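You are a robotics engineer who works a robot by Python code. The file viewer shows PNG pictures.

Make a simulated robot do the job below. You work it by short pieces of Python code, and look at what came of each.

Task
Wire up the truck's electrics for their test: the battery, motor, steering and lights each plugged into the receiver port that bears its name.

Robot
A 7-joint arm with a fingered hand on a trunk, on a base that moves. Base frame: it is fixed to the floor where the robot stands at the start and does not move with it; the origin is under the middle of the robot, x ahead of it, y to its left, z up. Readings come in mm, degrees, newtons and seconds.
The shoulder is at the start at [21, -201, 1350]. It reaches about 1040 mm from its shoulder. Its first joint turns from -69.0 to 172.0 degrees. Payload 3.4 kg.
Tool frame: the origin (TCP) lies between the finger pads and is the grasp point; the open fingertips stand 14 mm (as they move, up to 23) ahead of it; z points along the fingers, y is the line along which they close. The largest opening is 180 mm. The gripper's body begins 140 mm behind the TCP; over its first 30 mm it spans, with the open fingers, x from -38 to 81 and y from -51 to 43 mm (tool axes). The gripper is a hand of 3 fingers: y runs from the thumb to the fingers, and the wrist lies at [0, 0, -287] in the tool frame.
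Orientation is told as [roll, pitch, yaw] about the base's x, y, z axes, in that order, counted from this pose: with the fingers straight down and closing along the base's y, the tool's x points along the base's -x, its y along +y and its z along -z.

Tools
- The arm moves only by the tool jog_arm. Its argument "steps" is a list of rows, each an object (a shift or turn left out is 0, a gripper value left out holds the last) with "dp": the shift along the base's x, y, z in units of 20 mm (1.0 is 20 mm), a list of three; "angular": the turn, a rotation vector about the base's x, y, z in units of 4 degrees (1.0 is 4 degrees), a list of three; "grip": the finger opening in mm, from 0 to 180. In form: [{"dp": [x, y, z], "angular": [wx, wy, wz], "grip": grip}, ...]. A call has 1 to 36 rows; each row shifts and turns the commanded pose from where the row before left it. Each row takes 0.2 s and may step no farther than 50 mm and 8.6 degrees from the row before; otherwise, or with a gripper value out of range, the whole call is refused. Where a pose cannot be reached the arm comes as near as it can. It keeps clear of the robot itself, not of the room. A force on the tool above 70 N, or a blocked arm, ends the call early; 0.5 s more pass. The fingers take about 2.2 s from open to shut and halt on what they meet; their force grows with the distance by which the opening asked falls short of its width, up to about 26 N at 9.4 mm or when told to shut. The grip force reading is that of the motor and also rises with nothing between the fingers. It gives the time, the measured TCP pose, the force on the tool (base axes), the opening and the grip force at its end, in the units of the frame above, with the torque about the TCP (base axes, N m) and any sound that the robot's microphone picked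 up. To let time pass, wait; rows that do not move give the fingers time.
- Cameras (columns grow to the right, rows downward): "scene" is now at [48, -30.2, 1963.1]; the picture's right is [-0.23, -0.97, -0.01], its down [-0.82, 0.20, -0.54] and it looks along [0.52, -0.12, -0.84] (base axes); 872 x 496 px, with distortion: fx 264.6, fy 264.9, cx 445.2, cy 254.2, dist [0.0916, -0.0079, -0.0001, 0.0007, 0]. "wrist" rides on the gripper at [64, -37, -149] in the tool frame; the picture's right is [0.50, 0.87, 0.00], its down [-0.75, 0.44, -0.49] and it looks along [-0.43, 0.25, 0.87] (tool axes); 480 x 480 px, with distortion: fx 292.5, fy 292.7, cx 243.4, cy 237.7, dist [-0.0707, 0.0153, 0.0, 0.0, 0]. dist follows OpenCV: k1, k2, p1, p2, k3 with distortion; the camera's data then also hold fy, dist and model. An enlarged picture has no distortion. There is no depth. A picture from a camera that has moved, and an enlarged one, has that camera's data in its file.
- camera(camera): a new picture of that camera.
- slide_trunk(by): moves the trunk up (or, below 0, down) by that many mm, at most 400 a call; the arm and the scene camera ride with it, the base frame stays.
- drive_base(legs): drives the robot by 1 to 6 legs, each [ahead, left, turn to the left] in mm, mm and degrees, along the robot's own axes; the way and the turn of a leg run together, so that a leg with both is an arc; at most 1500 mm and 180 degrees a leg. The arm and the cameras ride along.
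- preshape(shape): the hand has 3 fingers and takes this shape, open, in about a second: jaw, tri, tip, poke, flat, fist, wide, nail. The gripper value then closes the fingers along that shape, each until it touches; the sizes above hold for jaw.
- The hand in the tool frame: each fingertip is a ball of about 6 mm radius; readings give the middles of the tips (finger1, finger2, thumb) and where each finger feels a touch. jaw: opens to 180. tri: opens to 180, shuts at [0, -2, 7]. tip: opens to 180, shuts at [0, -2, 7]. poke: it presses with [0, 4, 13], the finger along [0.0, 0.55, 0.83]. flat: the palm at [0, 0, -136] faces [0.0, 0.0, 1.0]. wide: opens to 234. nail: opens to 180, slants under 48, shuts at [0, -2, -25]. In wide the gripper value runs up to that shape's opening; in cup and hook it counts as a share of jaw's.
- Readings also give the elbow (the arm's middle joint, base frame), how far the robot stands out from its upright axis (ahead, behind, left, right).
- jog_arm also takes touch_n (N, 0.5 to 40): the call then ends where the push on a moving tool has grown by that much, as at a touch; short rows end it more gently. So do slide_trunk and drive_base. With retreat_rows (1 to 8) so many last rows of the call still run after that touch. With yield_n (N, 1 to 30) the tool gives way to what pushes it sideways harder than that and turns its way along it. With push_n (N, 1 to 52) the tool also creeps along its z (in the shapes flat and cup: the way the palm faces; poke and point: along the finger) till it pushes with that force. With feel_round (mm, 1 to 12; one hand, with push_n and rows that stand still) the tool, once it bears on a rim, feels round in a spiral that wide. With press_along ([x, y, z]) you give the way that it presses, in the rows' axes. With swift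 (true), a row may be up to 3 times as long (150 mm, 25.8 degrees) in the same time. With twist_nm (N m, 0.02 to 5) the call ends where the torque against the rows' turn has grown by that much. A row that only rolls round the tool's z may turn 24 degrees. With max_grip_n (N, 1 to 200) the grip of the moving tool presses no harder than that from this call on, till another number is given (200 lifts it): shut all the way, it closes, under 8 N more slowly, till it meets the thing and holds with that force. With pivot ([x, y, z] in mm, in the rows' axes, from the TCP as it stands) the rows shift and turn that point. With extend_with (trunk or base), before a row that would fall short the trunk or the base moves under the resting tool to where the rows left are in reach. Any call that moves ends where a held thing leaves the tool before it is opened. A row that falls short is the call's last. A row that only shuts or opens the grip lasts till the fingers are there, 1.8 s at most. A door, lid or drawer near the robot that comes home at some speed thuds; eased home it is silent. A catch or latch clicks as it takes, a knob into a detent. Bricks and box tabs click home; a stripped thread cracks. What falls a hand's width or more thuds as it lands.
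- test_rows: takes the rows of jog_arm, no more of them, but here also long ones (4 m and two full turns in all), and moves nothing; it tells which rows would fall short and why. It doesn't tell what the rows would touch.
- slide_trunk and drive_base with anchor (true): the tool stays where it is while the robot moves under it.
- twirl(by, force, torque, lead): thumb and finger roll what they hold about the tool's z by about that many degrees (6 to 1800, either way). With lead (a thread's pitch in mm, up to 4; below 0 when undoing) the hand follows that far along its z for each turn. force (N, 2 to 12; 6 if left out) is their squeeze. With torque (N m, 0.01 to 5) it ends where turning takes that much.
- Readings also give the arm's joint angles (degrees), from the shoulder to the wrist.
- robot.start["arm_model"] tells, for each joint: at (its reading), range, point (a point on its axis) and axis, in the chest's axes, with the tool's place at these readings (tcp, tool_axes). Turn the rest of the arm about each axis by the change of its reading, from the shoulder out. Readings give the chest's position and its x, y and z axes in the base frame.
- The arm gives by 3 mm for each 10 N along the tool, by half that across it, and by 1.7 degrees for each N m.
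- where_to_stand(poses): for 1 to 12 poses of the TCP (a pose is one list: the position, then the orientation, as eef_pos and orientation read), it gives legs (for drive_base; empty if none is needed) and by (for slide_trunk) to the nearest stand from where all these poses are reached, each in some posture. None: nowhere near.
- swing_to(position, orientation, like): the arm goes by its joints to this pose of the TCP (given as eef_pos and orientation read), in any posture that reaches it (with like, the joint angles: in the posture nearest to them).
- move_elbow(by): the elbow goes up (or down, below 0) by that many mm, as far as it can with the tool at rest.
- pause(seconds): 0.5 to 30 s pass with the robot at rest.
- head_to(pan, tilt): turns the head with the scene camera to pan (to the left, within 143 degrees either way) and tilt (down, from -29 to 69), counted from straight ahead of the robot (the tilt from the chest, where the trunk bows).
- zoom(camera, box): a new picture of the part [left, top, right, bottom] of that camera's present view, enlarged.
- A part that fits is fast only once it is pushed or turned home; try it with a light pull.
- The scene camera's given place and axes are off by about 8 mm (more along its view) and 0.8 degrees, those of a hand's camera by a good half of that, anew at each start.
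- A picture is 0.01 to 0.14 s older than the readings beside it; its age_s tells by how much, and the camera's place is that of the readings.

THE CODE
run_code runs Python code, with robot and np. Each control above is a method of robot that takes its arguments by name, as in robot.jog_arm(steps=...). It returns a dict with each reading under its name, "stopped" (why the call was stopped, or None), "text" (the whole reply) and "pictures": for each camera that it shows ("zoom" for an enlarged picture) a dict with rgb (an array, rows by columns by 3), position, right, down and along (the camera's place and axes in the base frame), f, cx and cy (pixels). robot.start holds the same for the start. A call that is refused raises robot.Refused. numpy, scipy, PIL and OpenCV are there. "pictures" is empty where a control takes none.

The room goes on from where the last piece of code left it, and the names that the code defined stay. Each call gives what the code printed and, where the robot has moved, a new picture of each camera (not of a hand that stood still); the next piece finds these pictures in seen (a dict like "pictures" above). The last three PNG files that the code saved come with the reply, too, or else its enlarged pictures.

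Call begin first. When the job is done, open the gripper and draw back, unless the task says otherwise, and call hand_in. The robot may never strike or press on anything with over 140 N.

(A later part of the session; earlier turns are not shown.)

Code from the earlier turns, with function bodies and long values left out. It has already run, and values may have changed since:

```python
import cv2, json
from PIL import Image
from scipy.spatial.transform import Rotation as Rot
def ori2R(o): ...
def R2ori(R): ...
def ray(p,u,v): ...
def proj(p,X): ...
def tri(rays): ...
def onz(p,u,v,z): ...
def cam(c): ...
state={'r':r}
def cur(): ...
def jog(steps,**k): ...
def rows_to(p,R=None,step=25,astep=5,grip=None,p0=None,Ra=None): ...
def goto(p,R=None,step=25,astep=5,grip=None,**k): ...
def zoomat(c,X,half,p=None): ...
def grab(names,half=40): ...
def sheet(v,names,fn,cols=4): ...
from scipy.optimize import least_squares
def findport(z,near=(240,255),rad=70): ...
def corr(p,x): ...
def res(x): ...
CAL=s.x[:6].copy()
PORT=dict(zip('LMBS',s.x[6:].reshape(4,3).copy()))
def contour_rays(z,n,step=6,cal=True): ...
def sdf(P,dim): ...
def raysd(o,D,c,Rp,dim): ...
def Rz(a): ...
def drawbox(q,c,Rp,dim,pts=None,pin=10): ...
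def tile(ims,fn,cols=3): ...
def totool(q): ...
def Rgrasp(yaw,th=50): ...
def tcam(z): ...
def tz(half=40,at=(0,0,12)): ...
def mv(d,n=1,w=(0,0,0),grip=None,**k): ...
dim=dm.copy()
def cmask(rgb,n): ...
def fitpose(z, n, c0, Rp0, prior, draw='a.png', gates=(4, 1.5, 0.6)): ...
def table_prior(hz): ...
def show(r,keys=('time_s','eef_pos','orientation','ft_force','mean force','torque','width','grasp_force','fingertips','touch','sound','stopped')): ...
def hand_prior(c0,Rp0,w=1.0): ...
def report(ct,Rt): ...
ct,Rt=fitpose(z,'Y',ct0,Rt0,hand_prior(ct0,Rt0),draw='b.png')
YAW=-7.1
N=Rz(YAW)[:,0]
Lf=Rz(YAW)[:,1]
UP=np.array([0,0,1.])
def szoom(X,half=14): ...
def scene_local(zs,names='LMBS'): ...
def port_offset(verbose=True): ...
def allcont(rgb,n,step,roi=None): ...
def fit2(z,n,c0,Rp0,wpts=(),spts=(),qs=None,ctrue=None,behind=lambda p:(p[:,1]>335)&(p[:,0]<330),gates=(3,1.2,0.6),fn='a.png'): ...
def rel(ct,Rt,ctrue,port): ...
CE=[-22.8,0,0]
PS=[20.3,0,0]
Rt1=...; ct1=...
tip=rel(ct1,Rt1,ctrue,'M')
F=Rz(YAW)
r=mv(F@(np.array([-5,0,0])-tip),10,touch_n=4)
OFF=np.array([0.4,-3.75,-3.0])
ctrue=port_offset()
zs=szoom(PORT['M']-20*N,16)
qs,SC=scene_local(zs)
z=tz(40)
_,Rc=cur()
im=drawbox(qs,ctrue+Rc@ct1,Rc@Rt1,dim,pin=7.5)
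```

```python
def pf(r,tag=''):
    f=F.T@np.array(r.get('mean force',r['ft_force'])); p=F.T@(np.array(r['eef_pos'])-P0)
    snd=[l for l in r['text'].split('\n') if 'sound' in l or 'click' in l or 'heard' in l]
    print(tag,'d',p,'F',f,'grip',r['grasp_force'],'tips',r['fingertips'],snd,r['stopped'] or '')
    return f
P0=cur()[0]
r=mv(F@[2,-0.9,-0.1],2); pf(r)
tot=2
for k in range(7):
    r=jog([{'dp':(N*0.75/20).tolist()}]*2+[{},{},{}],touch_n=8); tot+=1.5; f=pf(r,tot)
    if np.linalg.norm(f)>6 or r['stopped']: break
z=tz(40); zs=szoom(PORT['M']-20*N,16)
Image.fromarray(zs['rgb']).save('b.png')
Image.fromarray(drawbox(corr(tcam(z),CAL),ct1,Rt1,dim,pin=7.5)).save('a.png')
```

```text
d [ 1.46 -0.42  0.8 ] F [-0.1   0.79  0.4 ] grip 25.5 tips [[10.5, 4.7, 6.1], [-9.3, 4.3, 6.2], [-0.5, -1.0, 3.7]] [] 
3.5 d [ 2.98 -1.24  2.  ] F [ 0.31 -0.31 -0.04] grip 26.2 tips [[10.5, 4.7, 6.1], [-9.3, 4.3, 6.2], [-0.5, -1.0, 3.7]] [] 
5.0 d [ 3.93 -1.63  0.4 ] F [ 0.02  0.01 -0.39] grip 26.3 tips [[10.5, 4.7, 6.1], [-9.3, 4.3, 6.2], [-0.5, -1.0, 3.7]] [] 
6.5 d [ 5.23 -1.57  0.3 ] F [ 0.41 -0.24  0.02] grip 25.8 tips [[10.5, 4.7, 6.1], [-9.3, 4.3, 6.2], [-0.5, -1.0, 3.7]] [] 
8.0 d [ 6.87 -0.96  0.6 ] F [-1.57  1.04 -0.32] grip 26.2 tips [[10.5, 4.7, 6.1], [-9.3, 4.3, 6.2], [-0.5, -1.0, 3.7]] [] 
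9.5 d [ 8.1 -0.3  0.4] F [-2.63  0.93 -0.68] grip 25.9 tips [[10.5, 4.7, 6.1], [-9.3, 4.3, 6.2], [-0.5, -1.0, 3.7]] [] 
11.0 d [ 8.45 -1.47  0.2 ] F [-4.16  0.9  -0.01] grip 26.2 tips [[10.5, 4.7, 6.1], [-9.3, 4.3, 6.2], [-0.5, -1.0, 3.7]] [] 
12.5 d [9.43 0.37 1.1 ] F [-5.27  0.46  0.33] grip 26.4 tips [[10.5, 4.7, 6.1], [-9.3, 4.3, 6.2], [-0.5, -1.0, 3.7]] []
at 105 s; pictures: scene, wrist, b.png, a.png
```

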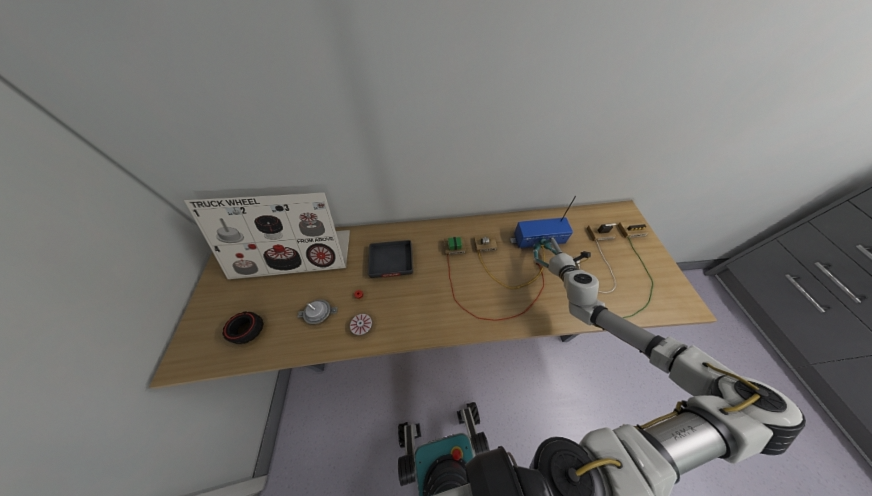

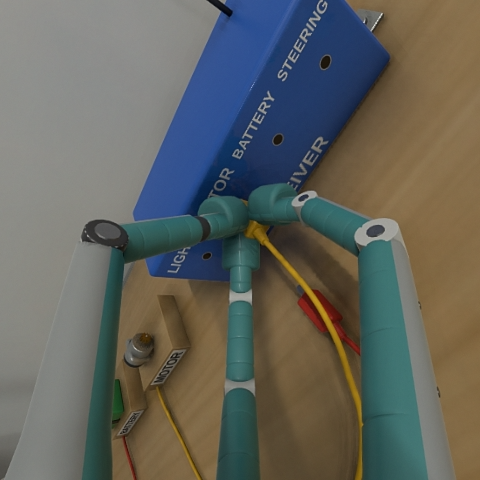

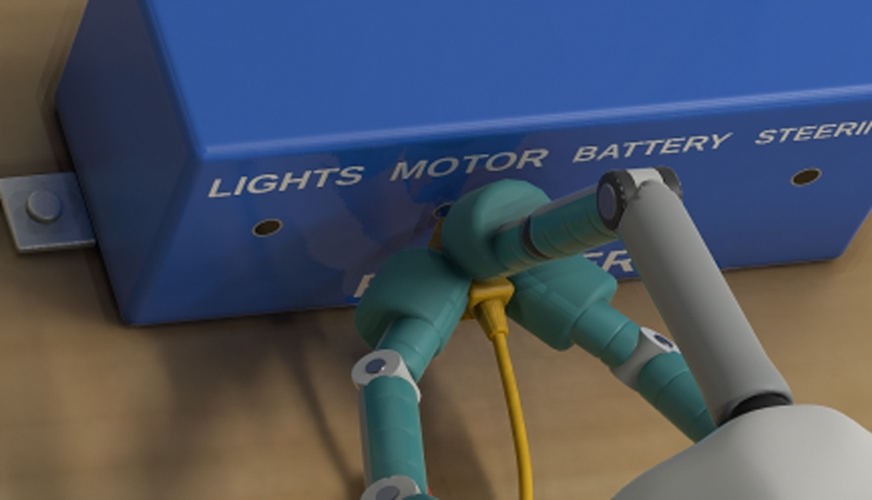

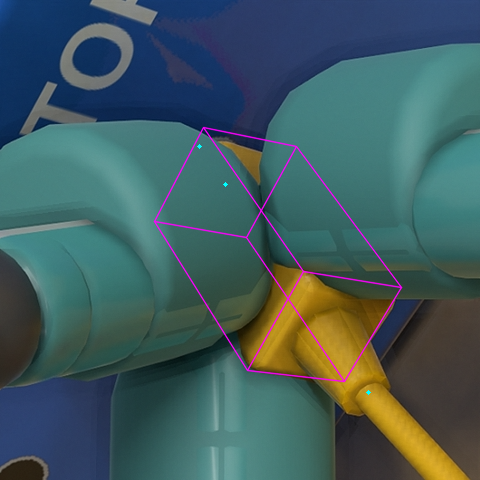

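```python
ctrue=port_offset(); rel(ct1,Rt1,ctrue,'M')
for k in range(8):
    r=jog([{'dp':(N*0.75/20).tolist()}]*2+[{},{},{}],touch_n=12); tot+=1.5; f=pf(r,tot)
    if np.linalg.norm(f)>16 or r['stopped']: break
print(r['text'])
ctrue=port_offset(); rel(ct1,Rt1,ctrue,'M')
z=tz(40); zs=szoom(PORT['M']-20*N,16)
Image.fromarray(zs['rgb']).save('b.png')
Image.fromarray(drawbox(corr(tcam(z),CAL),ct1,Rt1,dim,pin=7.5)).save('a.png')
```

```text
L area ratio 1.22; M area ratio 0.37; B area ratio 1.19; S area ratio 1.18; tcp corr [ 0.28 -3.66 -3.61] res [ 0.02 -0.04 -0.03  0.1   0.01 -0.05]
pin tip in port frame [ 5.77 -0.58 -0.16] rpy [-4.81  0.69 -0.15] plug in tool [-0.15  4.03 14.81]
tips in plug frame [[-8.0, -10.9, 2.5], [-7.8, 8.8, 4.5], [-7.5, -0.5, 9.6]]
14.0 d [ 9.67 -1.62  1.6 ] F [-8.07  0.49  0.82] grip 26.2 tips [[10.5, 4.7, 6.1], [-9.3, 4.3, 6.2], [-0.5, -1.0, 3.7]] [] 
15.5 d [11.89 -0.84  2.6 ] F [-8.77  0.37  1.01] grip 25.7 tips [[10.5, 4.7, 6.1], [-9.3, 4.3, 6.2], [-0.5, -1.0, 3.7]] [] 
17.0 d [12.23 -1.1   2.8 ] F [-9.48  1.03  0.83] grip 25.7 tips [[10.5, 4.7, 6.1], [-9.3, 4.3, 6.2], [-0.5, -1.0, 3.7]] [] 
18.5 d [14.28 -0.54  0.3 ] F [-7.51  0.    0.31] grip 26.5 tips [[10.5, 4.7, 6.1], [-9.3, 4.3, 6.2], [-0.5, -1.0, 3.7]] [] 
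20.0 d [15.08 -1.35  0.  ] F [-8.35  0.47  0.53] grip 25.9 tips [[10.5, 4.7, 6.1], [-9.3, 4.3, 6.2], [-0.5, -1.0, 3.7]] ['heard: snap'] 
21.5 d [15.29 -1.42  0.  ] F [-10.34   1.13   0.68] grip 25.7 tips [[10.5, 4.7, 6.1], [-9.3, 4.3, 6.2], [-0.5, -1.0, 3.7]] [] 
23.0 d [16.72  0.07 -0.5 ] F [-13.81   1.52   0.84] grip 25.9 tips [[10.5, 4.7, 6.1], [-9.3, 4.3, 6.2], [-0.5, -1.0, 3.7]] [] 
24.5 d [16.92  0.09 -0.5 ] F [-14.73   1.78   1.16] grip 26.3 tips [[10.5, 4.7, 6.1], [-8.5, 5.7, 5.8], [-0.5, -1.0, 3.7]] [] 
time_s: 114.1
eef_pos: [686.8, -199.5, 856.3]
orientation: [-61.6, -0.1, 82.9]
ft_force: [-14.1, 3.2, 1.4]
mean force: [-14.4, 3.59, 1.16]
torque: [-0.02, 0.07, -0.02]
width: 8.5
grasp_force: 26.3
shape: jaw
fingertips: [[10.5, 4.7, 6.1], [-8.5, 5.7, 5.8], [-0.5, -1.0, 3.7]]
touch: [[6.6, 5.4, 5.9], [-5.6, 4.3, 6.5], [-0.3, 2.8, 6.1]]
joint angles: [81.0, 88.6, -102.7, 106.6, -2.7, -24.7, -83.9]
elbow: [99.8, -250.1, 1112.1]
joints allow a turn about the tool's z of: [250.0, -90.0]
trunk travel left (down, up): [-237.0, 306.0]
robot x, y, heading: [1.8, 335.5, 0.7]
stands out: [698.0, 257.0, 256.0, 656.0]
chest position: [39.8, 330.0, 1131.9]
chest axes: [[0.9903, 0.0078, -0.1389], [-0.0072, 1.0, 0.0052], [0.139, -0.0041, 0.9903]]
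head pan, tilt: [-13.6, 57.3]
L area ratio 1.23; M area ratio 0.22; B area ratio 1.18; S area ratio 1.17; tcp corr [-0.12 -3.41 -2.31] res [ 0.23  0.09 -0.07  0.11 -0.13 -0.17]
pin tip in port frame [12.76 -0.62 -0.63] rpy [-4.61  0.99 -0.14] plug in tool [-0.15  4.03 14.81]
tips in plug frame [[-8.0, -10.9, 2.5], [-8.8, 8.1, 3.3], [-7.5, -0.5, 9.6]]
at 114 s; pictures: scene, wrist, b.png, a.png
```

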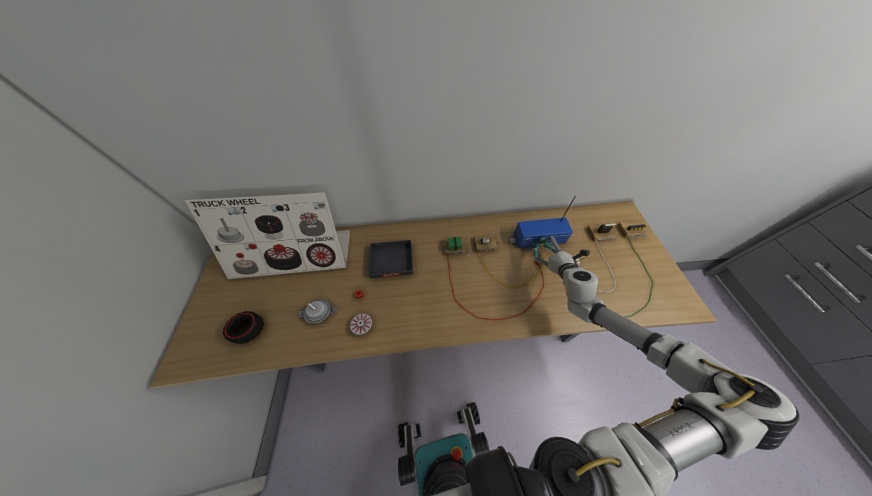

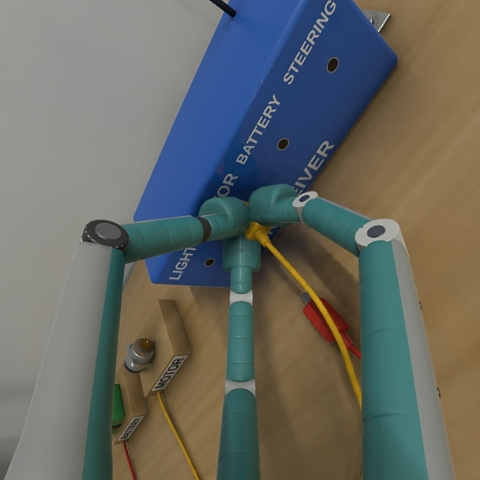

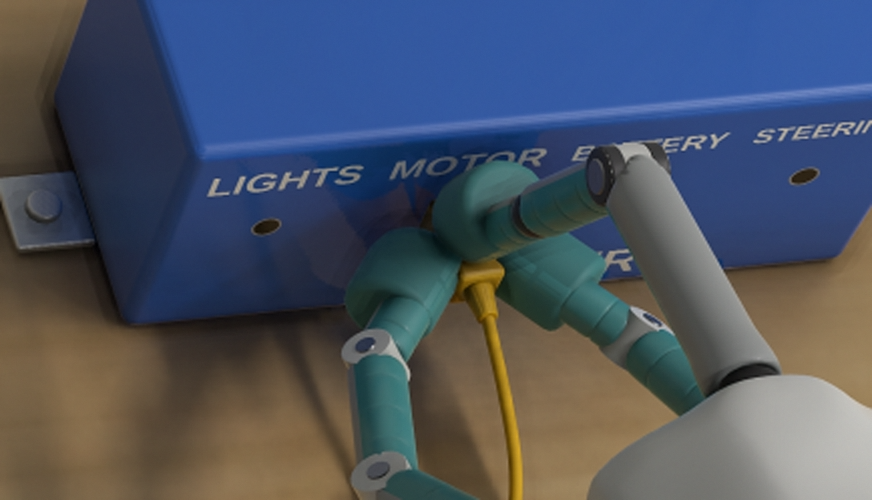

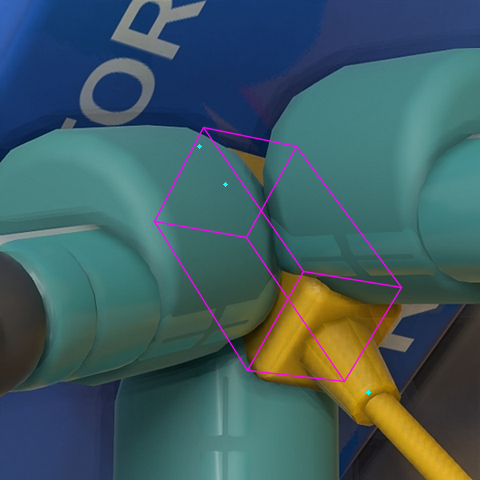

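```python
for k in range(10):
    r=jog([{'dp':(-N*0.6/20).tolist()}]*2+[{},{},{}]); tot-=1.2; f=pf(r,round(tot,1))
    if f[0]>1.2: break
r=jog([{'dp':(N*0.6/20).tolist()}]+[{},{}]); pf(r)
r=jog([{'grip':26},{},{}]); pf(r)
z=tz(45); Image.fromarray(z['rgb']).save('a.png')
```

```text
23.3 d [16.92  0.09 -0.5 ] F [-14.91   1.16   1.  ] grip 25.9 tips [[10.5, 4.7, 6.1], [-8.5, 5.7, 5.8], [-0.5, -1.0, 3.7]] [] 
22.1 d [16.81  0.18 -0.4 ] F [-13.46   1.01  -0.45] grip 26.2 tips [[10.5, 4.7, 6.1], [-8.5, 5.7, 5.8], [0.2, 0.2, 4.4]] [] 
20.9 d [16.5   0.24 -0.5 ] F [-9.6   0.24 -0.91] grip 26.1 tips [[10.5, 4.7, 6.1], [-9.1, 4.9, 5.5], [0.1, -1.9, 5.1]] [] 
19.7 d [16.3   0.22 -0.7 ] F [-8.23  0.51 -0.04] grip 26.3 tips [[10.5, 4.7, 6.1], [-9.1, 4.9, 5.5], [0.1, -1.9, 5.1]] [] 
18.5 d [15.64 -0.17 -0.2 ] F [-6.12 -0.14  0.07] grip 25.6 tips [[10.5, 4.7, 6.1], [-9.1, 4.9, 5.5], [0.1, -1.9, 5.1]] [] 
17.3 d [15.34 -0.21 -0.3 ] F [-3.49  0.8  -0.02] grip 26.0 tips [[10.5, 4.7, 6.1], [-9.1, 4.9, 5.5], [0.1, -1.9, 5.1]] [] 
16.1 d [15.13 -0.13 -0.4 ] F [-0.99 -0.2   0.15] grip 26.2 tips [[10.5, 4.7, 6.1], [-9.1, 4.9, 5.5], [0.1, -1.9, 5.1]] [] 
14.9 d [15.48  0.32 -0.9 ] F [ 3.19 -0.4  -2.06] grip 26.1 tips [[10.5, 4.7, 6.1], [-9.1, 4.9, 5.5], [0.1, -1.9, 5.1]] [] 
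 d [15.78  0.35 -0.8 ] F [ 1.51 -0.   -1.89] grip 25.7 tips [[10.5, 4.7, 6.1], [-9.1, 4.9, 5.5], [0.1, -1.9, 5.1]] [] 
 d [14.95 -0.25  1.1 ] F [-0.17 -0.18 -0.63] grip 0.1 tips [[17.1, 9.7, 6.8], [-15.2, 8.6, 8.3], [-0.1, -18.7, 6.7]] []
at 125 s; pictures: scene, wrist, a.png
```

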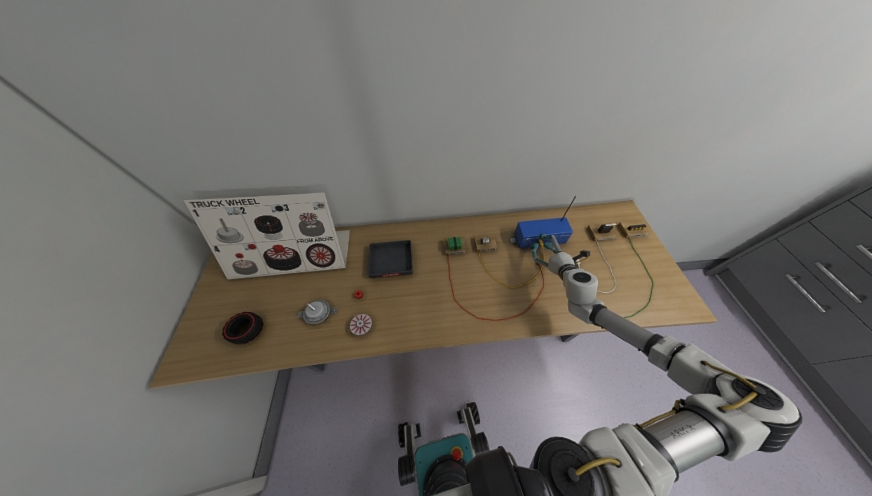

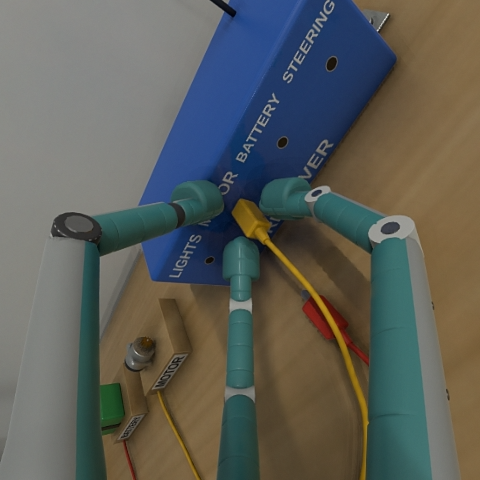

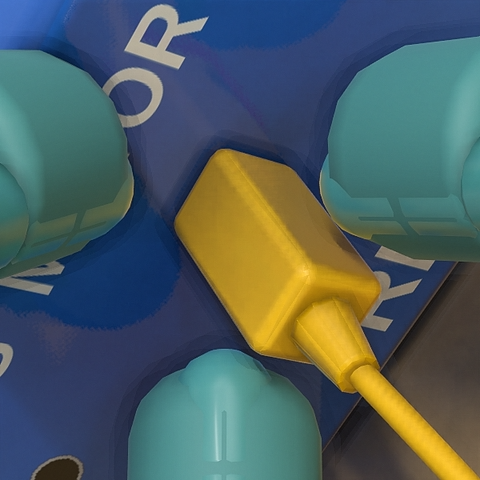

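```python
def seat(z,n,port,ctrue,fn='a.png'):
    _,Rc=cur(); c0=Rc.T@(PORT[port]-12.8*N-ctrue); R0_=Rc.T@F
    def pr(cc,Rp):
        tip=F.T@(ctrue+Rc@(cc+Rp@[12.8,0,0])-PORT[port]); a=Rot.from_matrix(R0_.T@Rp).as_rotvec(degrees=True)
        return np.r_[tip[1:]*1.0,a*0.02]
    cc,Rp=fitpose(z,n,c0,R0_,pr,draw=fn)
    print(n,port,'body front in port frame',F.T@(ctrue+Rc@(cc+Rp@[12.8,0,0])-PORT[port]),'rpy',Rot.from_matrix(F.T@Rc@Rp).as_euler('xyz',degrees=True))
ctrue=port_offset(); seat(z,'Y','M',ctrue)
r=mv(F@[-12,0,22],5,touch_n=4); show(r)
r=mv(F@[-30,0,40],4,touch_n=4); show(r)
r=goto([570,-270,950],Rgrasp(YAW,40),grip=60); show(r)
zs=szoom([600,-200,800],45); Image.fromarray(zs['rgb']).save('b.png')
```

```text
L area ratio 1.26; B area ratio 1.2; S area ratio 1.19; tcp corr [-0.15 -2.52 -3.28] res [ 0.05  0.05 -0.05 -0.04]
fit rms 0.503 n 64
Y M body front in port frame [ 1.55  3.16 -0.02] rpy [23.43  0.48  6.2 ]
{'time_s': 126.7, 'eef_pos': [671.9, -199.7, 878.5], 'orientation': [-62.0, 0.0, 82.8], 'ft_force': [0.4, -1.2, 0.2], 'torque': [0.0, 0.01, -0.03], 'width': 25.5, 'grasp_force': 0.0, 'fingertips': [[17.1, 9.7, 6.8], [-15.2, 8.6, 8.3], [-0.1, -18.7, 6.7]], 'stopped': None}
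{'time_s': 129.4, 'eef_pos': [643.3, -193.3, 919.8], 'orientation': [-62.0, 0.0, 82.8], 'ft_force': [-0.1, 0.0, -0.5], 'torque': [-0.01, -0.03, -0.03], 'width': 25.5, 'grasp_force': 0.1, 'fingertips': [[17.1, 9.7, 6.8], [-15.2, 8.6, 8.3], [-0.1, -18.7, 6.7]], 'stopped': None}
{'time_s': 131.0, 'eef_pos': [568.5, -273.7, 951.9], 'orientation': [-40.0, 0.0, 83.0], 'ft_force': [0.2, 0.0, -0.1], 'torque': [0.02, -0.01, -0.02], 'width': 59.0, 'grasp_force': 0.1, 'fingertips': [[31.1, 17.6, 7.2], [-32.0, 17.6, 7.7], [-0.2, -35.4, 7.2]], 'stopped': None}
at 131 s; pictures: scene, wrist, a.png, b.png
```

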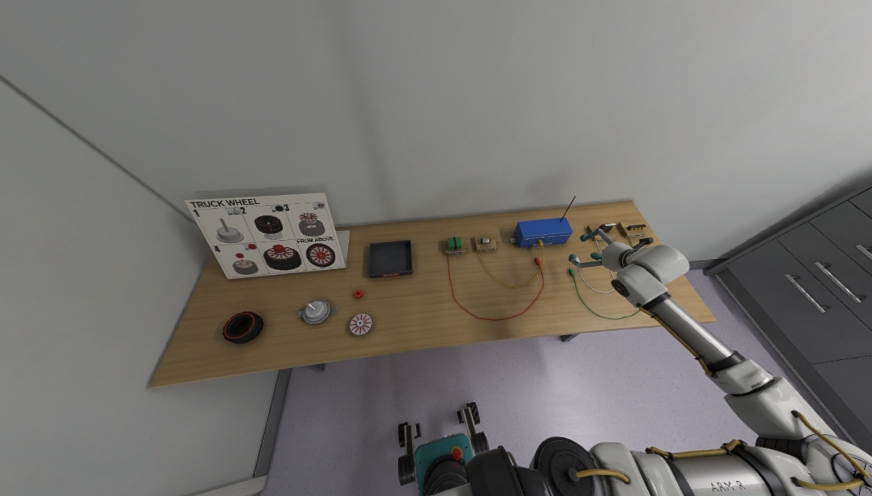

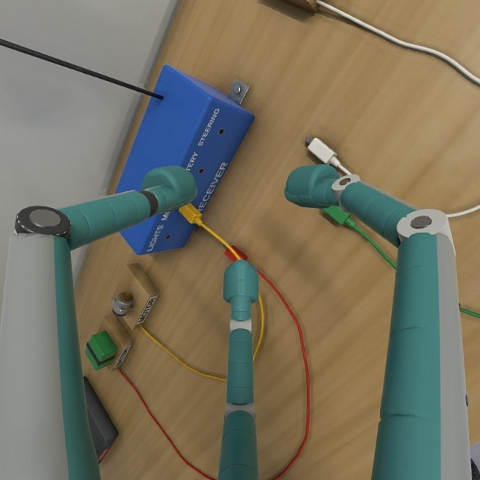

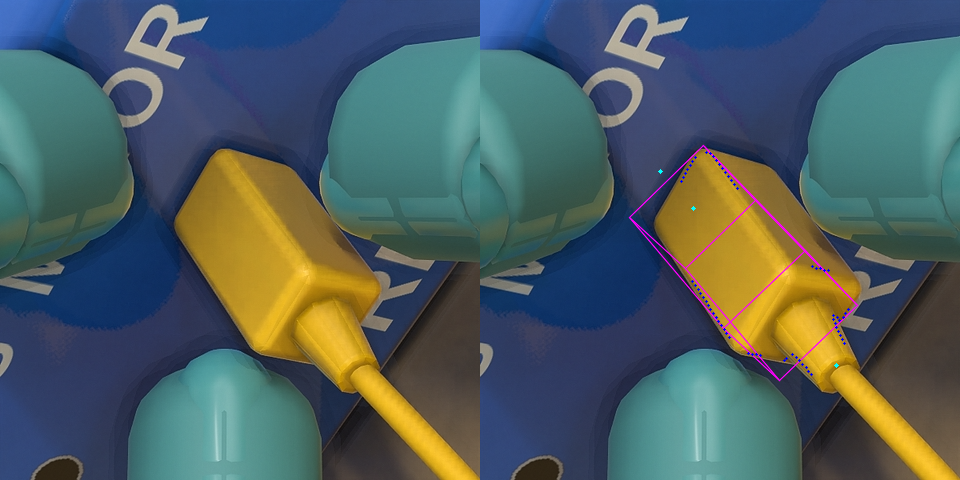

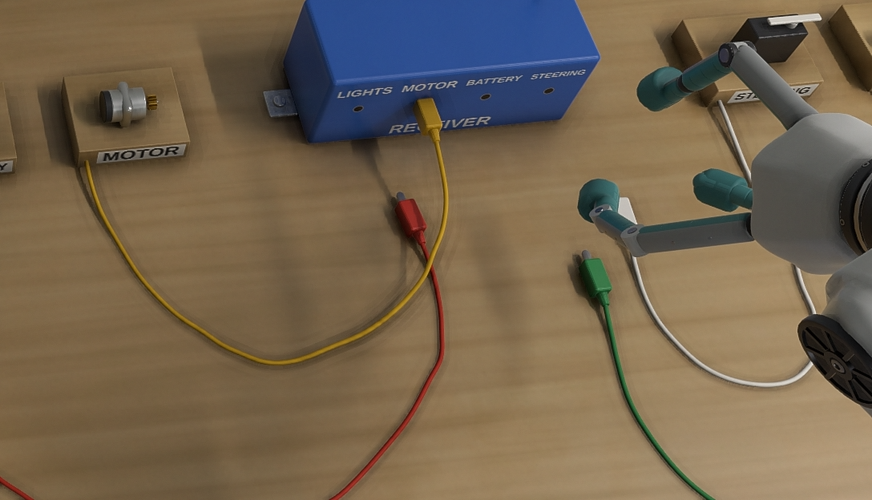

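```python
r=goto([600,-235,900],Rgrasp(YAW,20),grip=150); state['r']=robot.pause(seconds=0.5); show(state['r'])
OFF=np.array([0.,-3.2,-2.8]); ctrue=port_offset()
def wbase(z,ctrue):
    q=corr(tcam(z),CAL); _,Rc=cur(); q['position']=ctrue+Rc@q['position']
    for k in('right','down','along'): q[k]=Rc@q[k]
    return q
zw=zoomat('wrist',[625,-185,815],100); qw=wbase(zw,ctrue)
zs=szoom([620,-190,810],30); qs=corr(zs,SC)
Image.fromarray(cv2.resize(zw['rgb'],None,fx=2,fy=2,interpolation=cv2.INTER_CUBIC)).save('a.png'); Image.fromarray(zs['rgb']).save('b.png')
```

```text
{'time_s': 133.7, 'eef_pos': [598.7, -234.0, 898.2], 'orientation': [-19.9, 0.0, 83.0], 'ft_force': [1.2, 0.3, 0.9], 'mean force': [-0.03, -0.31, 0.1], 'torque': [0.01, 0.01, 0.02], 'width': 150.9, 'grasp_force': 0.0, 'fingertips': [[69.9, 40.3, 7.8], [-70.5, 39.9, 6.8], [0.1, -81.9, 7.7]], 'stopped': None}
L area ratio 1.24; B area ratio 1.21; S area ratio 1.2; tcp corr [-1.08 -2.03 -1.94] res [-0.48 -0.13  0.12 -0.03  0.33  0.16]
at 134 s; pictures: scene, wrist, a.png, b.png
```

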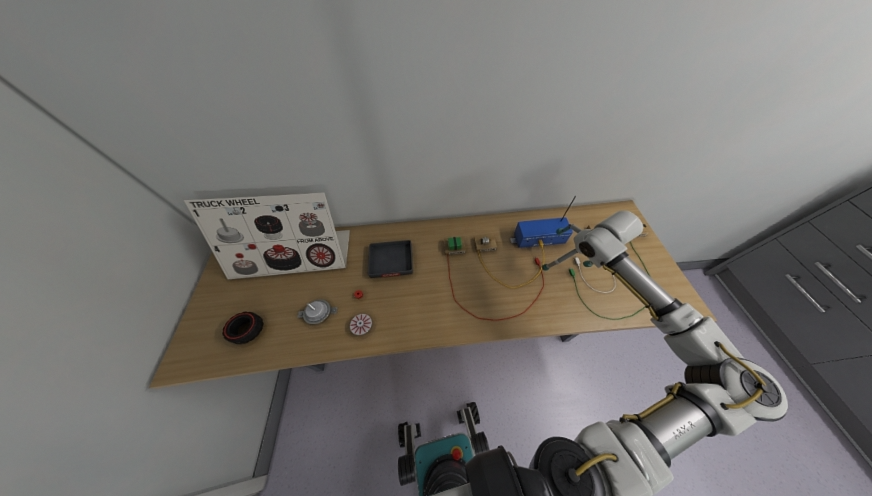

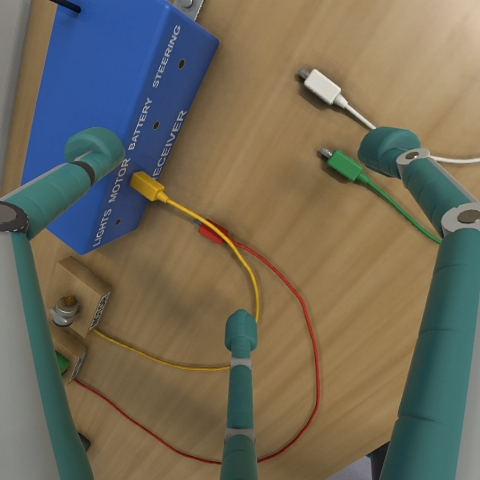

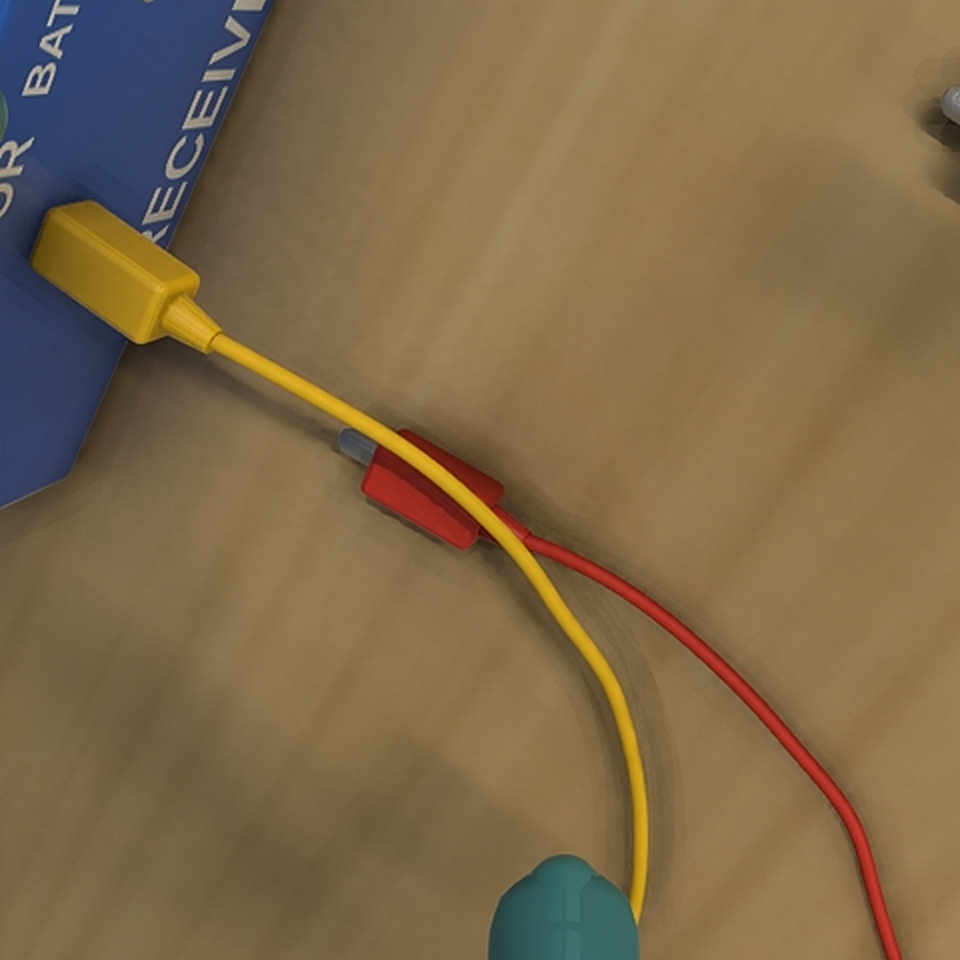

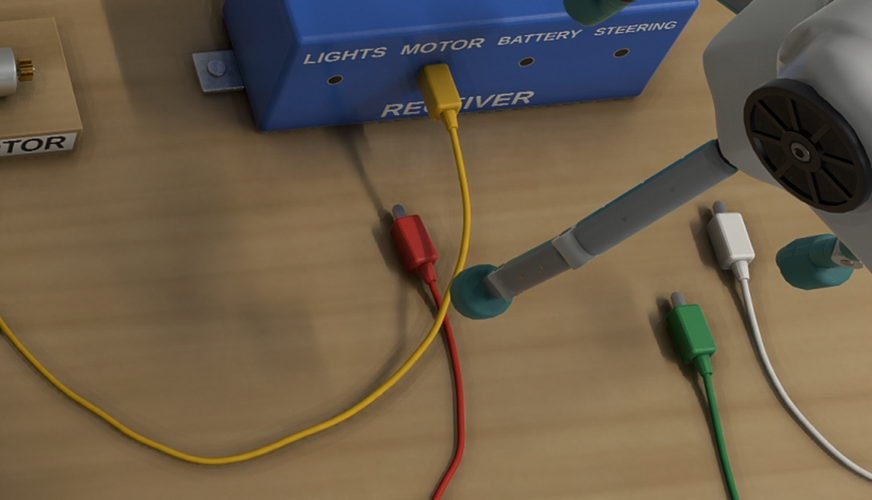

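```python
from scipy.interpolate import interp1d
def dens(P,k=200):
    P=np.array(P,float); s=np.r_[0,np.cumsum(np.linalg.norm(np.diff(P,axis=0),axis=1))]
    return interp1d(s,P,axis=0,kind='quadratic')(np.linspace(0,s[-1],k))
ys=dens([(453,128),(461,170),(467,215),(461,265),(447,305),(425,345),(385,385),(340,418),(280,445),(215,461)])
rs=[ray(qs,*p) for p in ys]
for p in np.array([(215,343),(300,388),(400,447),(480,512),(540,580),(610,680),(638,780),(640,900)])/2:
    rw=ray(qw,*p); T=[tri([rw,r_]) for r_ in rs]; b=min(T,key=lambda t:t[1][0]); print('yellow',b)
for p in np.array([(530,543),(620,585),(720,667),(850,820),(895,950)])/2: print('red',onz(qw,*p,799.5))
print('red pin',tri([ray(qw,352/2,443/2),ray(qs,399,211)]),'red cone',tri([ray(qw,527/2,541/2),ray(qs,431,282)]))
print('white pin',onz(qs,718,207,803.5),'green pin',onz(qs,677,297,803.5))
```

```text
yellow (array([ 672.75, -200.74,  844.25]), [0.26, 0.26])
yellow (array([ 657.17, -198.65,  839.24]), [0.25, 0.25])
yellow (array([ 637.46, -195.18,  833.19]), [0.09, 0.09])
yellow (array([ 620.23, -188.84,  827.94]), [0.01, 0.01])
yellow (array([ 605.36, -179.91,  823.06]), [0.07, 0.07])
yellow (array([590.48, -95.13, 697.26]), [0.01, 0.01])
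yellow (array([ 569.87, -110.93,  760.47]), [0.0, 0.0])
yellow (array([ 557.97, -113.91,  805.85]), [0.44, 0.44])
red [ 613.72 -173.84  799.5 ]
red [ 593.06 -175.46  799.5 ]
red [ 567.12 -170.14  799.5 ]
red [ 528.55 -153.76  799.5 ]
red [ 506.03 -131.54  799.5 ]
red pin (array([ 655.48, -176.68,  804.54]), [0.17, 0.17]) red cone (array([ 614.01, -175.9 ,  803.6 ]), [0.2, 0.2])
white pin [ 621.32 -331.61  803.5 ] green pin [ 578.93 -287.91  803.5 ]
at 134 s; pictures: none, as the robot has not moved
```

```python
r=goto([570,-200,960],Rgrasp(YAW,0),grip=100)
r=robot.preshape(shape='poke'); state['r']=r; print(r['text'])
def Rpoke(head,tilt):
    # tool +y along heading; tool z leaned toward the heading by tilt
    h=Rz(head)[:,0]; t=np.radians(tilt); zt=np.sin(t)*h-np.cos(t)*UP; yt=np.cos(t)*h+np.sin(t)*UP
    return np.stack([np.cross(yt,zt),yt,zt],1)
for head in(-90,-105):
    Rp=Rpoke(head,20); o=R2ori(Rp); print(o)
    t=robot.test_rows(steps=rows_to([625,-140,900],Rp,step=60,astep=8)+[{'dp':[0,0,-4]},{'dp':[0,-4,0]}]); print(t['text'])
zs=szoom([570,-200,1020],45); Image.fromarray(zs['rgb']).save('b.png')
```

```text
time_s: 137.2
eef_pos: [571.4, -199.5, 959.4]
orientation: [-0.3, 0.1, 82.9]
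ft_force: [0.5, -0.5, 0.4]
torque: [-0.01, -0.02, 0.0]
width: 0.1
grasp_force: 0.0
shape: poke
fingertips: [[12.0, 7.2, -45.0], [-11.7, 7.8, -41.6], [-0.2, 7.2, 7.0]]
joint angles: [91.8, 70.5, -63.8, 91.4, 87.8, -110.3, -152.6]
elbow: [218.9, -216.7, 1123.5]
trunk travel left (down, up): [-237.0, 306.0]
robot x, y, heading: [1.8, 335.6, 0.7]
stands out: [624.0, 257.0, 256.0, 633.0]
chest position: [43.1, 329.0, 1133.2]
chest axes: [[0.99, 0.008, -0.1409], [-0.0072, 1.0, 0.0061], [0.1409, -0.005, 0.99]]
head pan, tilt: [-13.6, 57.3]
[  20.    0. -180.]
would fall short: row 4, 5, 6, 7, 8, 9, 10, 11, 12, 13, 14, 15 (row 4: joint 7 at its end (1 is at the shoulder); short by 8.0 mm and 8.0 degrees; another posture of the arm reaches the last pose; with extend_with the robot looks for a place from which the rows are in reach)
fingertips at the last pose, as now bent (base frame): [[637.0, -210.0, 864.0], [613.0, -211.0, 861.0], [625.0, -228.0, 815.0]]
[ 20.   0. 165.]
would fall short: row 4, 5, 6, 7, 8, 9, 10, 11, 12, 13 (row 4: joint 7 at its end (1 is at the shoulder); short by 11.0 mm and 8.0 degrees; another posture of the arm reaches the last pose; with extend_with the robot looks for a place from which the rows are in reach)
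fingertips at the last pose, as now bent (base frame): [[639.0, -214.0, 864.0], [616.0, -209.0, 861.0], [623.0, -228.0, 815.0]]
at 137 s; pictures: scene, wrist, b.png
```

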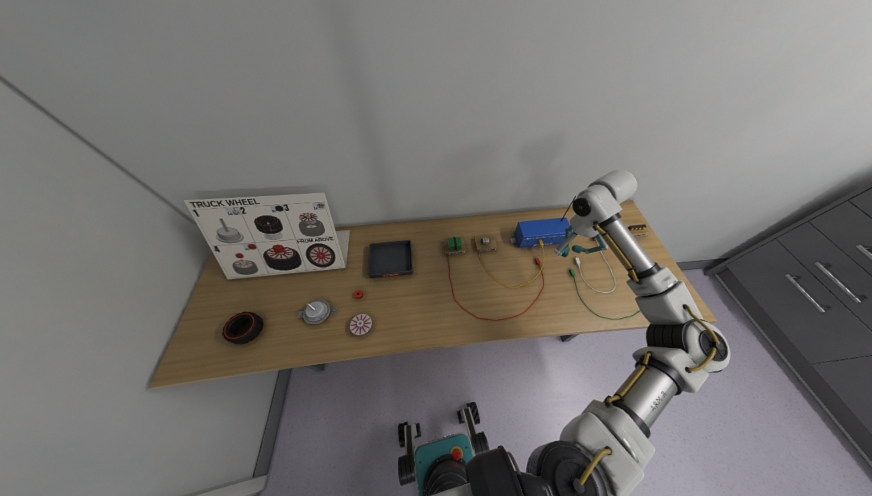

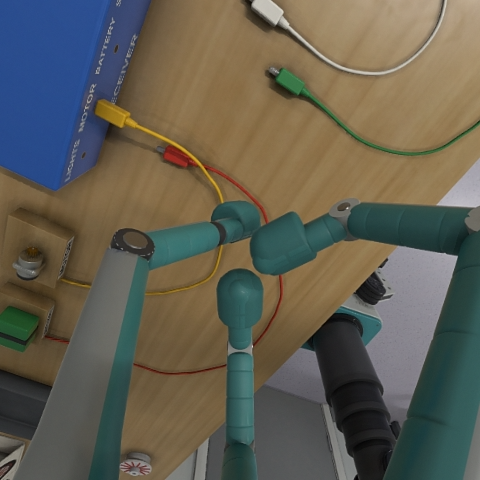

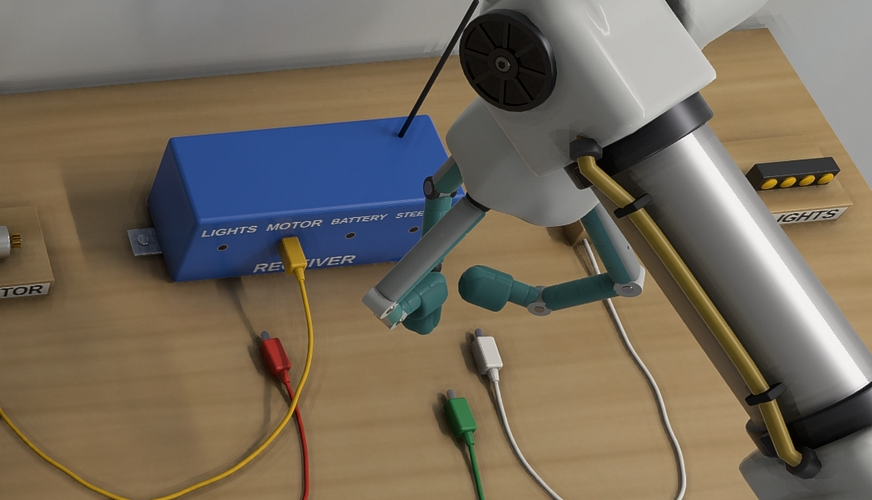

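```python
for yw in(0,-90,-195):
    c,Rc=cur(); r=goto([570,-190,965],ori2R([0,0,yw]),astep=7); print(r['joint angles'],r['stopped'])
Rp=Rpoke(-105,20); tipP=np.array([0,7,7.])
rows=rows_to(np.array([628,-150,880])-Rp@tipP,Rp)
t=robot.test_rows(steps=rows+[{'dp':[0,0,-3.6]},{'dp':[-0.5,-4,0]}]); print(t['text'])
if 'every row' in t['text']:
    r=goto(np.array([628,-150,880])-Rp@tipP,Rp,step=15); print(r['text'])
    zs=szoom([640,-170,860],40); Image.fromarray(zs['rgb']).save('b.png')
```

```text
[92.5, 69.9, -63.0, 92.1, 88.6, -111.8, -68.0] None
[94.9, 70.7, -65.4, 92.9, 89.6, -111.4, 22.4] None
[95.7, 70.0, -66.0, 91.7, 89.2, -112.1, 126.6] None
every row is in reach
fingertips at the last pose, as now bent (base frame): [[634.0, -215.0, 858.0], [608.0, -209.0, 858.0], [619.0, -222.0, 805.0]]
time_s: 149.1
eef_pos: [629.3, -140.6, 883.8]
orientation: [19.6, 0.1, 164.9]
ft_force: [0.4, 0.3, -0.6]
torque: [0.02, -0.01, 0.02]
width: 0.1
grasp_force: 0.1
shape: poke
fingertips: [[13.2, 8.2, -47.0], [-13.9, 8.2, -46.2], [0.3, 0.0, 7.7]]
joint angles: [94.7, 56.3, -81.8, 91.3, 74.4, -109.9, 137.4]
elbow: [307.4, -165.5, 1111.2]
joints allow a turn about the tool's z of: [30.0, -310.0]
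trunk travel left (down, up): [-232.0, 310.0]
robot x, y, heading: [2.0, 335.5, 0.7]
stands out: [737.0, 258.0, 256.0, 584.0]
chest position: [46.9, 329.5, 1124.4]
chest axes: [[0.9887, 0.0079, -0.1497], [-0.0072, 1.0, 0.0052], [0.1497, -0.004, 0.9887]]
head pan, tilt: [-13.6, 57.3]
at 149 s; pictures: scene, wrist, b.png
```

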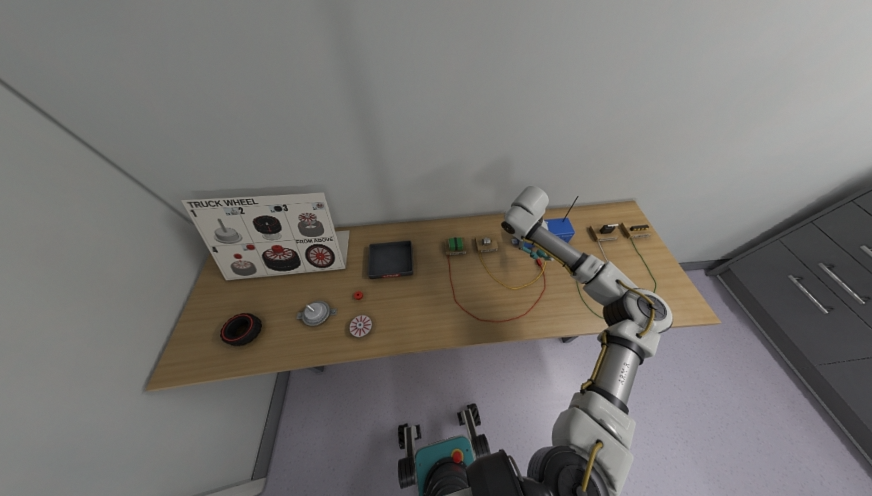

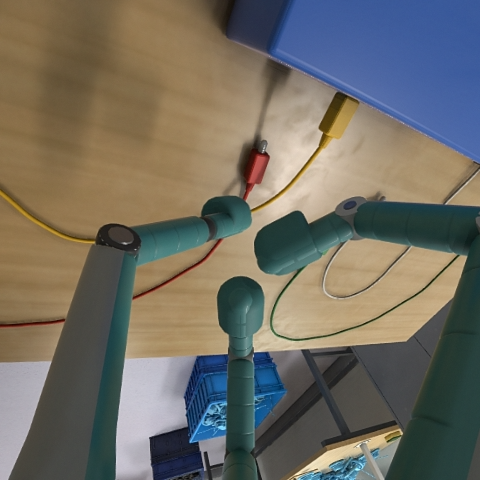

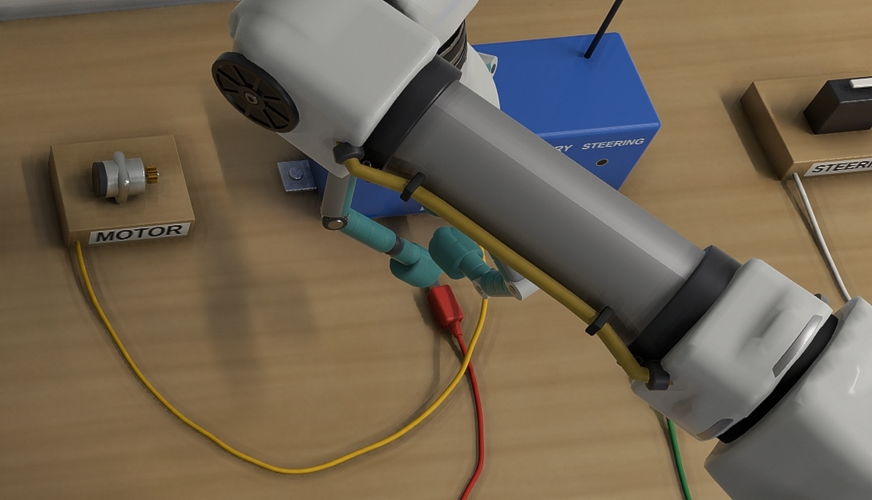

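```python
tipP=np.array([0,0,7.5])
r=goto(np.array([631,-150,820])-Rp@tipP,Rp,step=8,touch_n=4); show(r)
r=mv([0,0,-16],16,touch_n=2); show(r)
r=mv([0,0,1.5]); c,Rc=cur(); print('tip',c+Rc@np.array(r['fingertips'][2]))
r=mv([-1,-30,0],10,touch_n=4); show(r); c,Rc=cur(); print('tip',c+Rc@np.array(r['fingertips'][2]))
z=tz(80,at=(0,10,7)); Image.fromarray(z['rgb']).save('a.png')
zs=szoom([630,-190,830],30); Image.fromarray(zs['rgb']).save('b.png')
```

```text
{'time_s': 151.9, 'eef_pos': [631.4, -145.4, 825.7], 'orientation': [20.0, 0.0, 164.8], 'ft_force': [0.1, 0.2, -0.1], 'torque': [-0.03, -0.01, -0.02], 'width': 0.1, 'grasp_force': 0.1, 'fingertips': [[13.2, 8.2, -47.0], [-13.9, 8.2, -46.2], [0.3, 0.0, 7.7]], 'stopped': None}
{'time_s': 155.8, 'eef_pos': [632.2, -146.5, 812.7], 'orientation': [20.0, 0.0, 164.8], 'ft_force': [0.5, 0.1, 2.1], 'torque': [-0.02, 0.04, -0.01], 'width': 0.1, 'grasp_force': 0.0, 'fingertips': [[13.2, 8.2, -47.0], [-13.9, 8.2, -46.2], [-0.3, 0.3, 7.7]], 'touch': [None, None, [-0.1, -0.3, 14.6]], 'stopped': "stopped in row 16: the force on the tool changed by as much as was asked; the commanded pose now lies on the row's line, as far along as the tool got"}
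tip [ 631.   -149.48  806.15]
{'time_s': 159.0, 'eef_pos': [631.6, -176.3, 813.7], 'orientation': [20.0, 0.0, 164.8], 'ft_force': [0.1, 0.2, 0.6], 'torque': [0.0, 0.0, -0.01], 'width': 0.1, 'grasp_force': 0.2, 'fingertips': [[13.2, 8.2, -47.0], [-13.9, 8.2, -46.2], [-0.6, 0.1, 7.4]], 'touch': [None, None, [0.1, -0.1, 12.7]], 'stopped': None}
tip [ 630.33 -178.68  806.78]
at 159 s; pictures: scene, wrist, a.png, b.png
```

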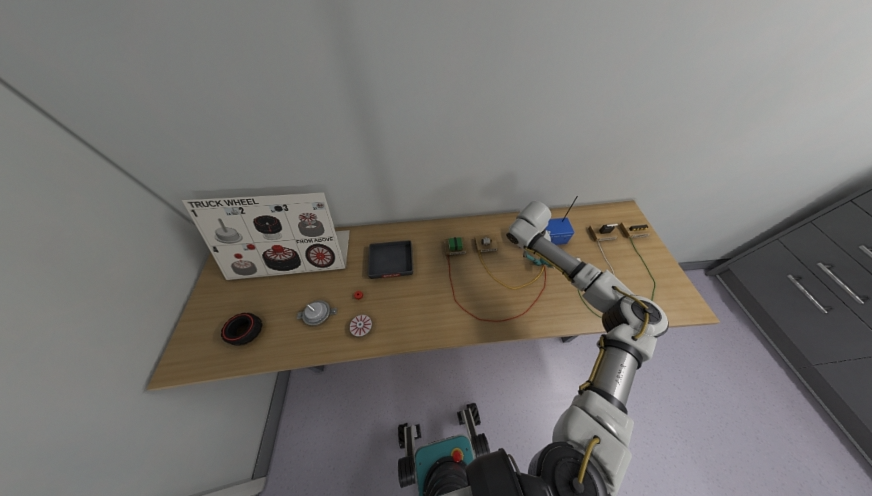

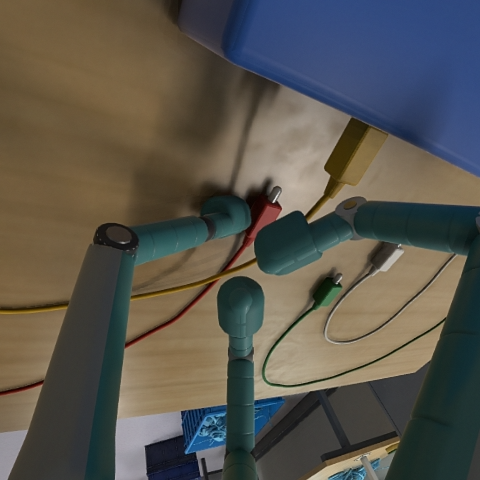

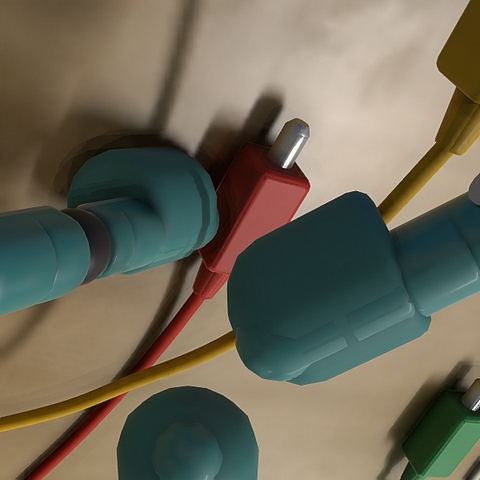

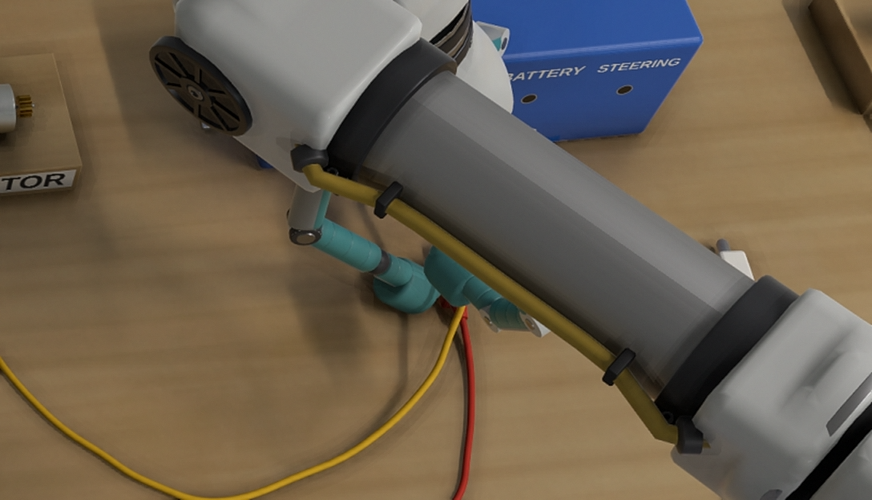

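```python
r=mv([-7,-22,0],8,touch_n=3); show(r); c,Rc=cur(); print('tip',c+Rc@np.array(r['fingertips'][2]))
z1=tz(80,at=(0,10,7))
r=mv([-8,-18,0],8,touch_n=3); show(r); c,Rc=cur(); print('tip',c+Rc@np.array(r['fingertips'][2]))
z=tz(80,at=(0,10,7)); Image.fromarray(np.hstack([z1['rgb'],z['rgb']])).save('a.png')
zs=szoom([630,-190,830],30); Image.fromarray(zs['rgb']).save('b.png')
```

```text
{'time_s': 161.0, 'eef_pos': [623.5, -198.9, 815.3], 'orientation': [20.0, 0.0, 164.8], 'ft_force': [-0.4, 1.1, 0.0], 'torque': [-0.01, 0.01, 0.01], 'width': 0.1, 'grasp_force': 0.2, 'fingertips': [[13.2, 8.2, -47.0], [-13.9, 8.2, -46.2], [0.0, -0.2, 7.9]], 'stopped': None}
tip [ 622.84 -201.33  807.81]
{'time_s': 163.3, 'eef_pos': [616.7, -215.9, 814.3], 'orientation': [20.0, 0.1, 164.8], 'ft_force': [0.8, 0.6, 0.4], 'torque': [-0.03, 0.04, 0.0], 'width': 0.1, 'grasp_force': 0.1, 'fingertips': [[13.2, 8.2, -47.0], [-13.9, 8.2, -46.2], [0.0, -0.2, 7.9]], 'touch': [None, None, [0.0, -0.1, 13.9]], 'stopped': None}
tip [ 616.05 -218.33  806.81]
at 163 s; pictures: scene, wrist, a.png, b.png
```

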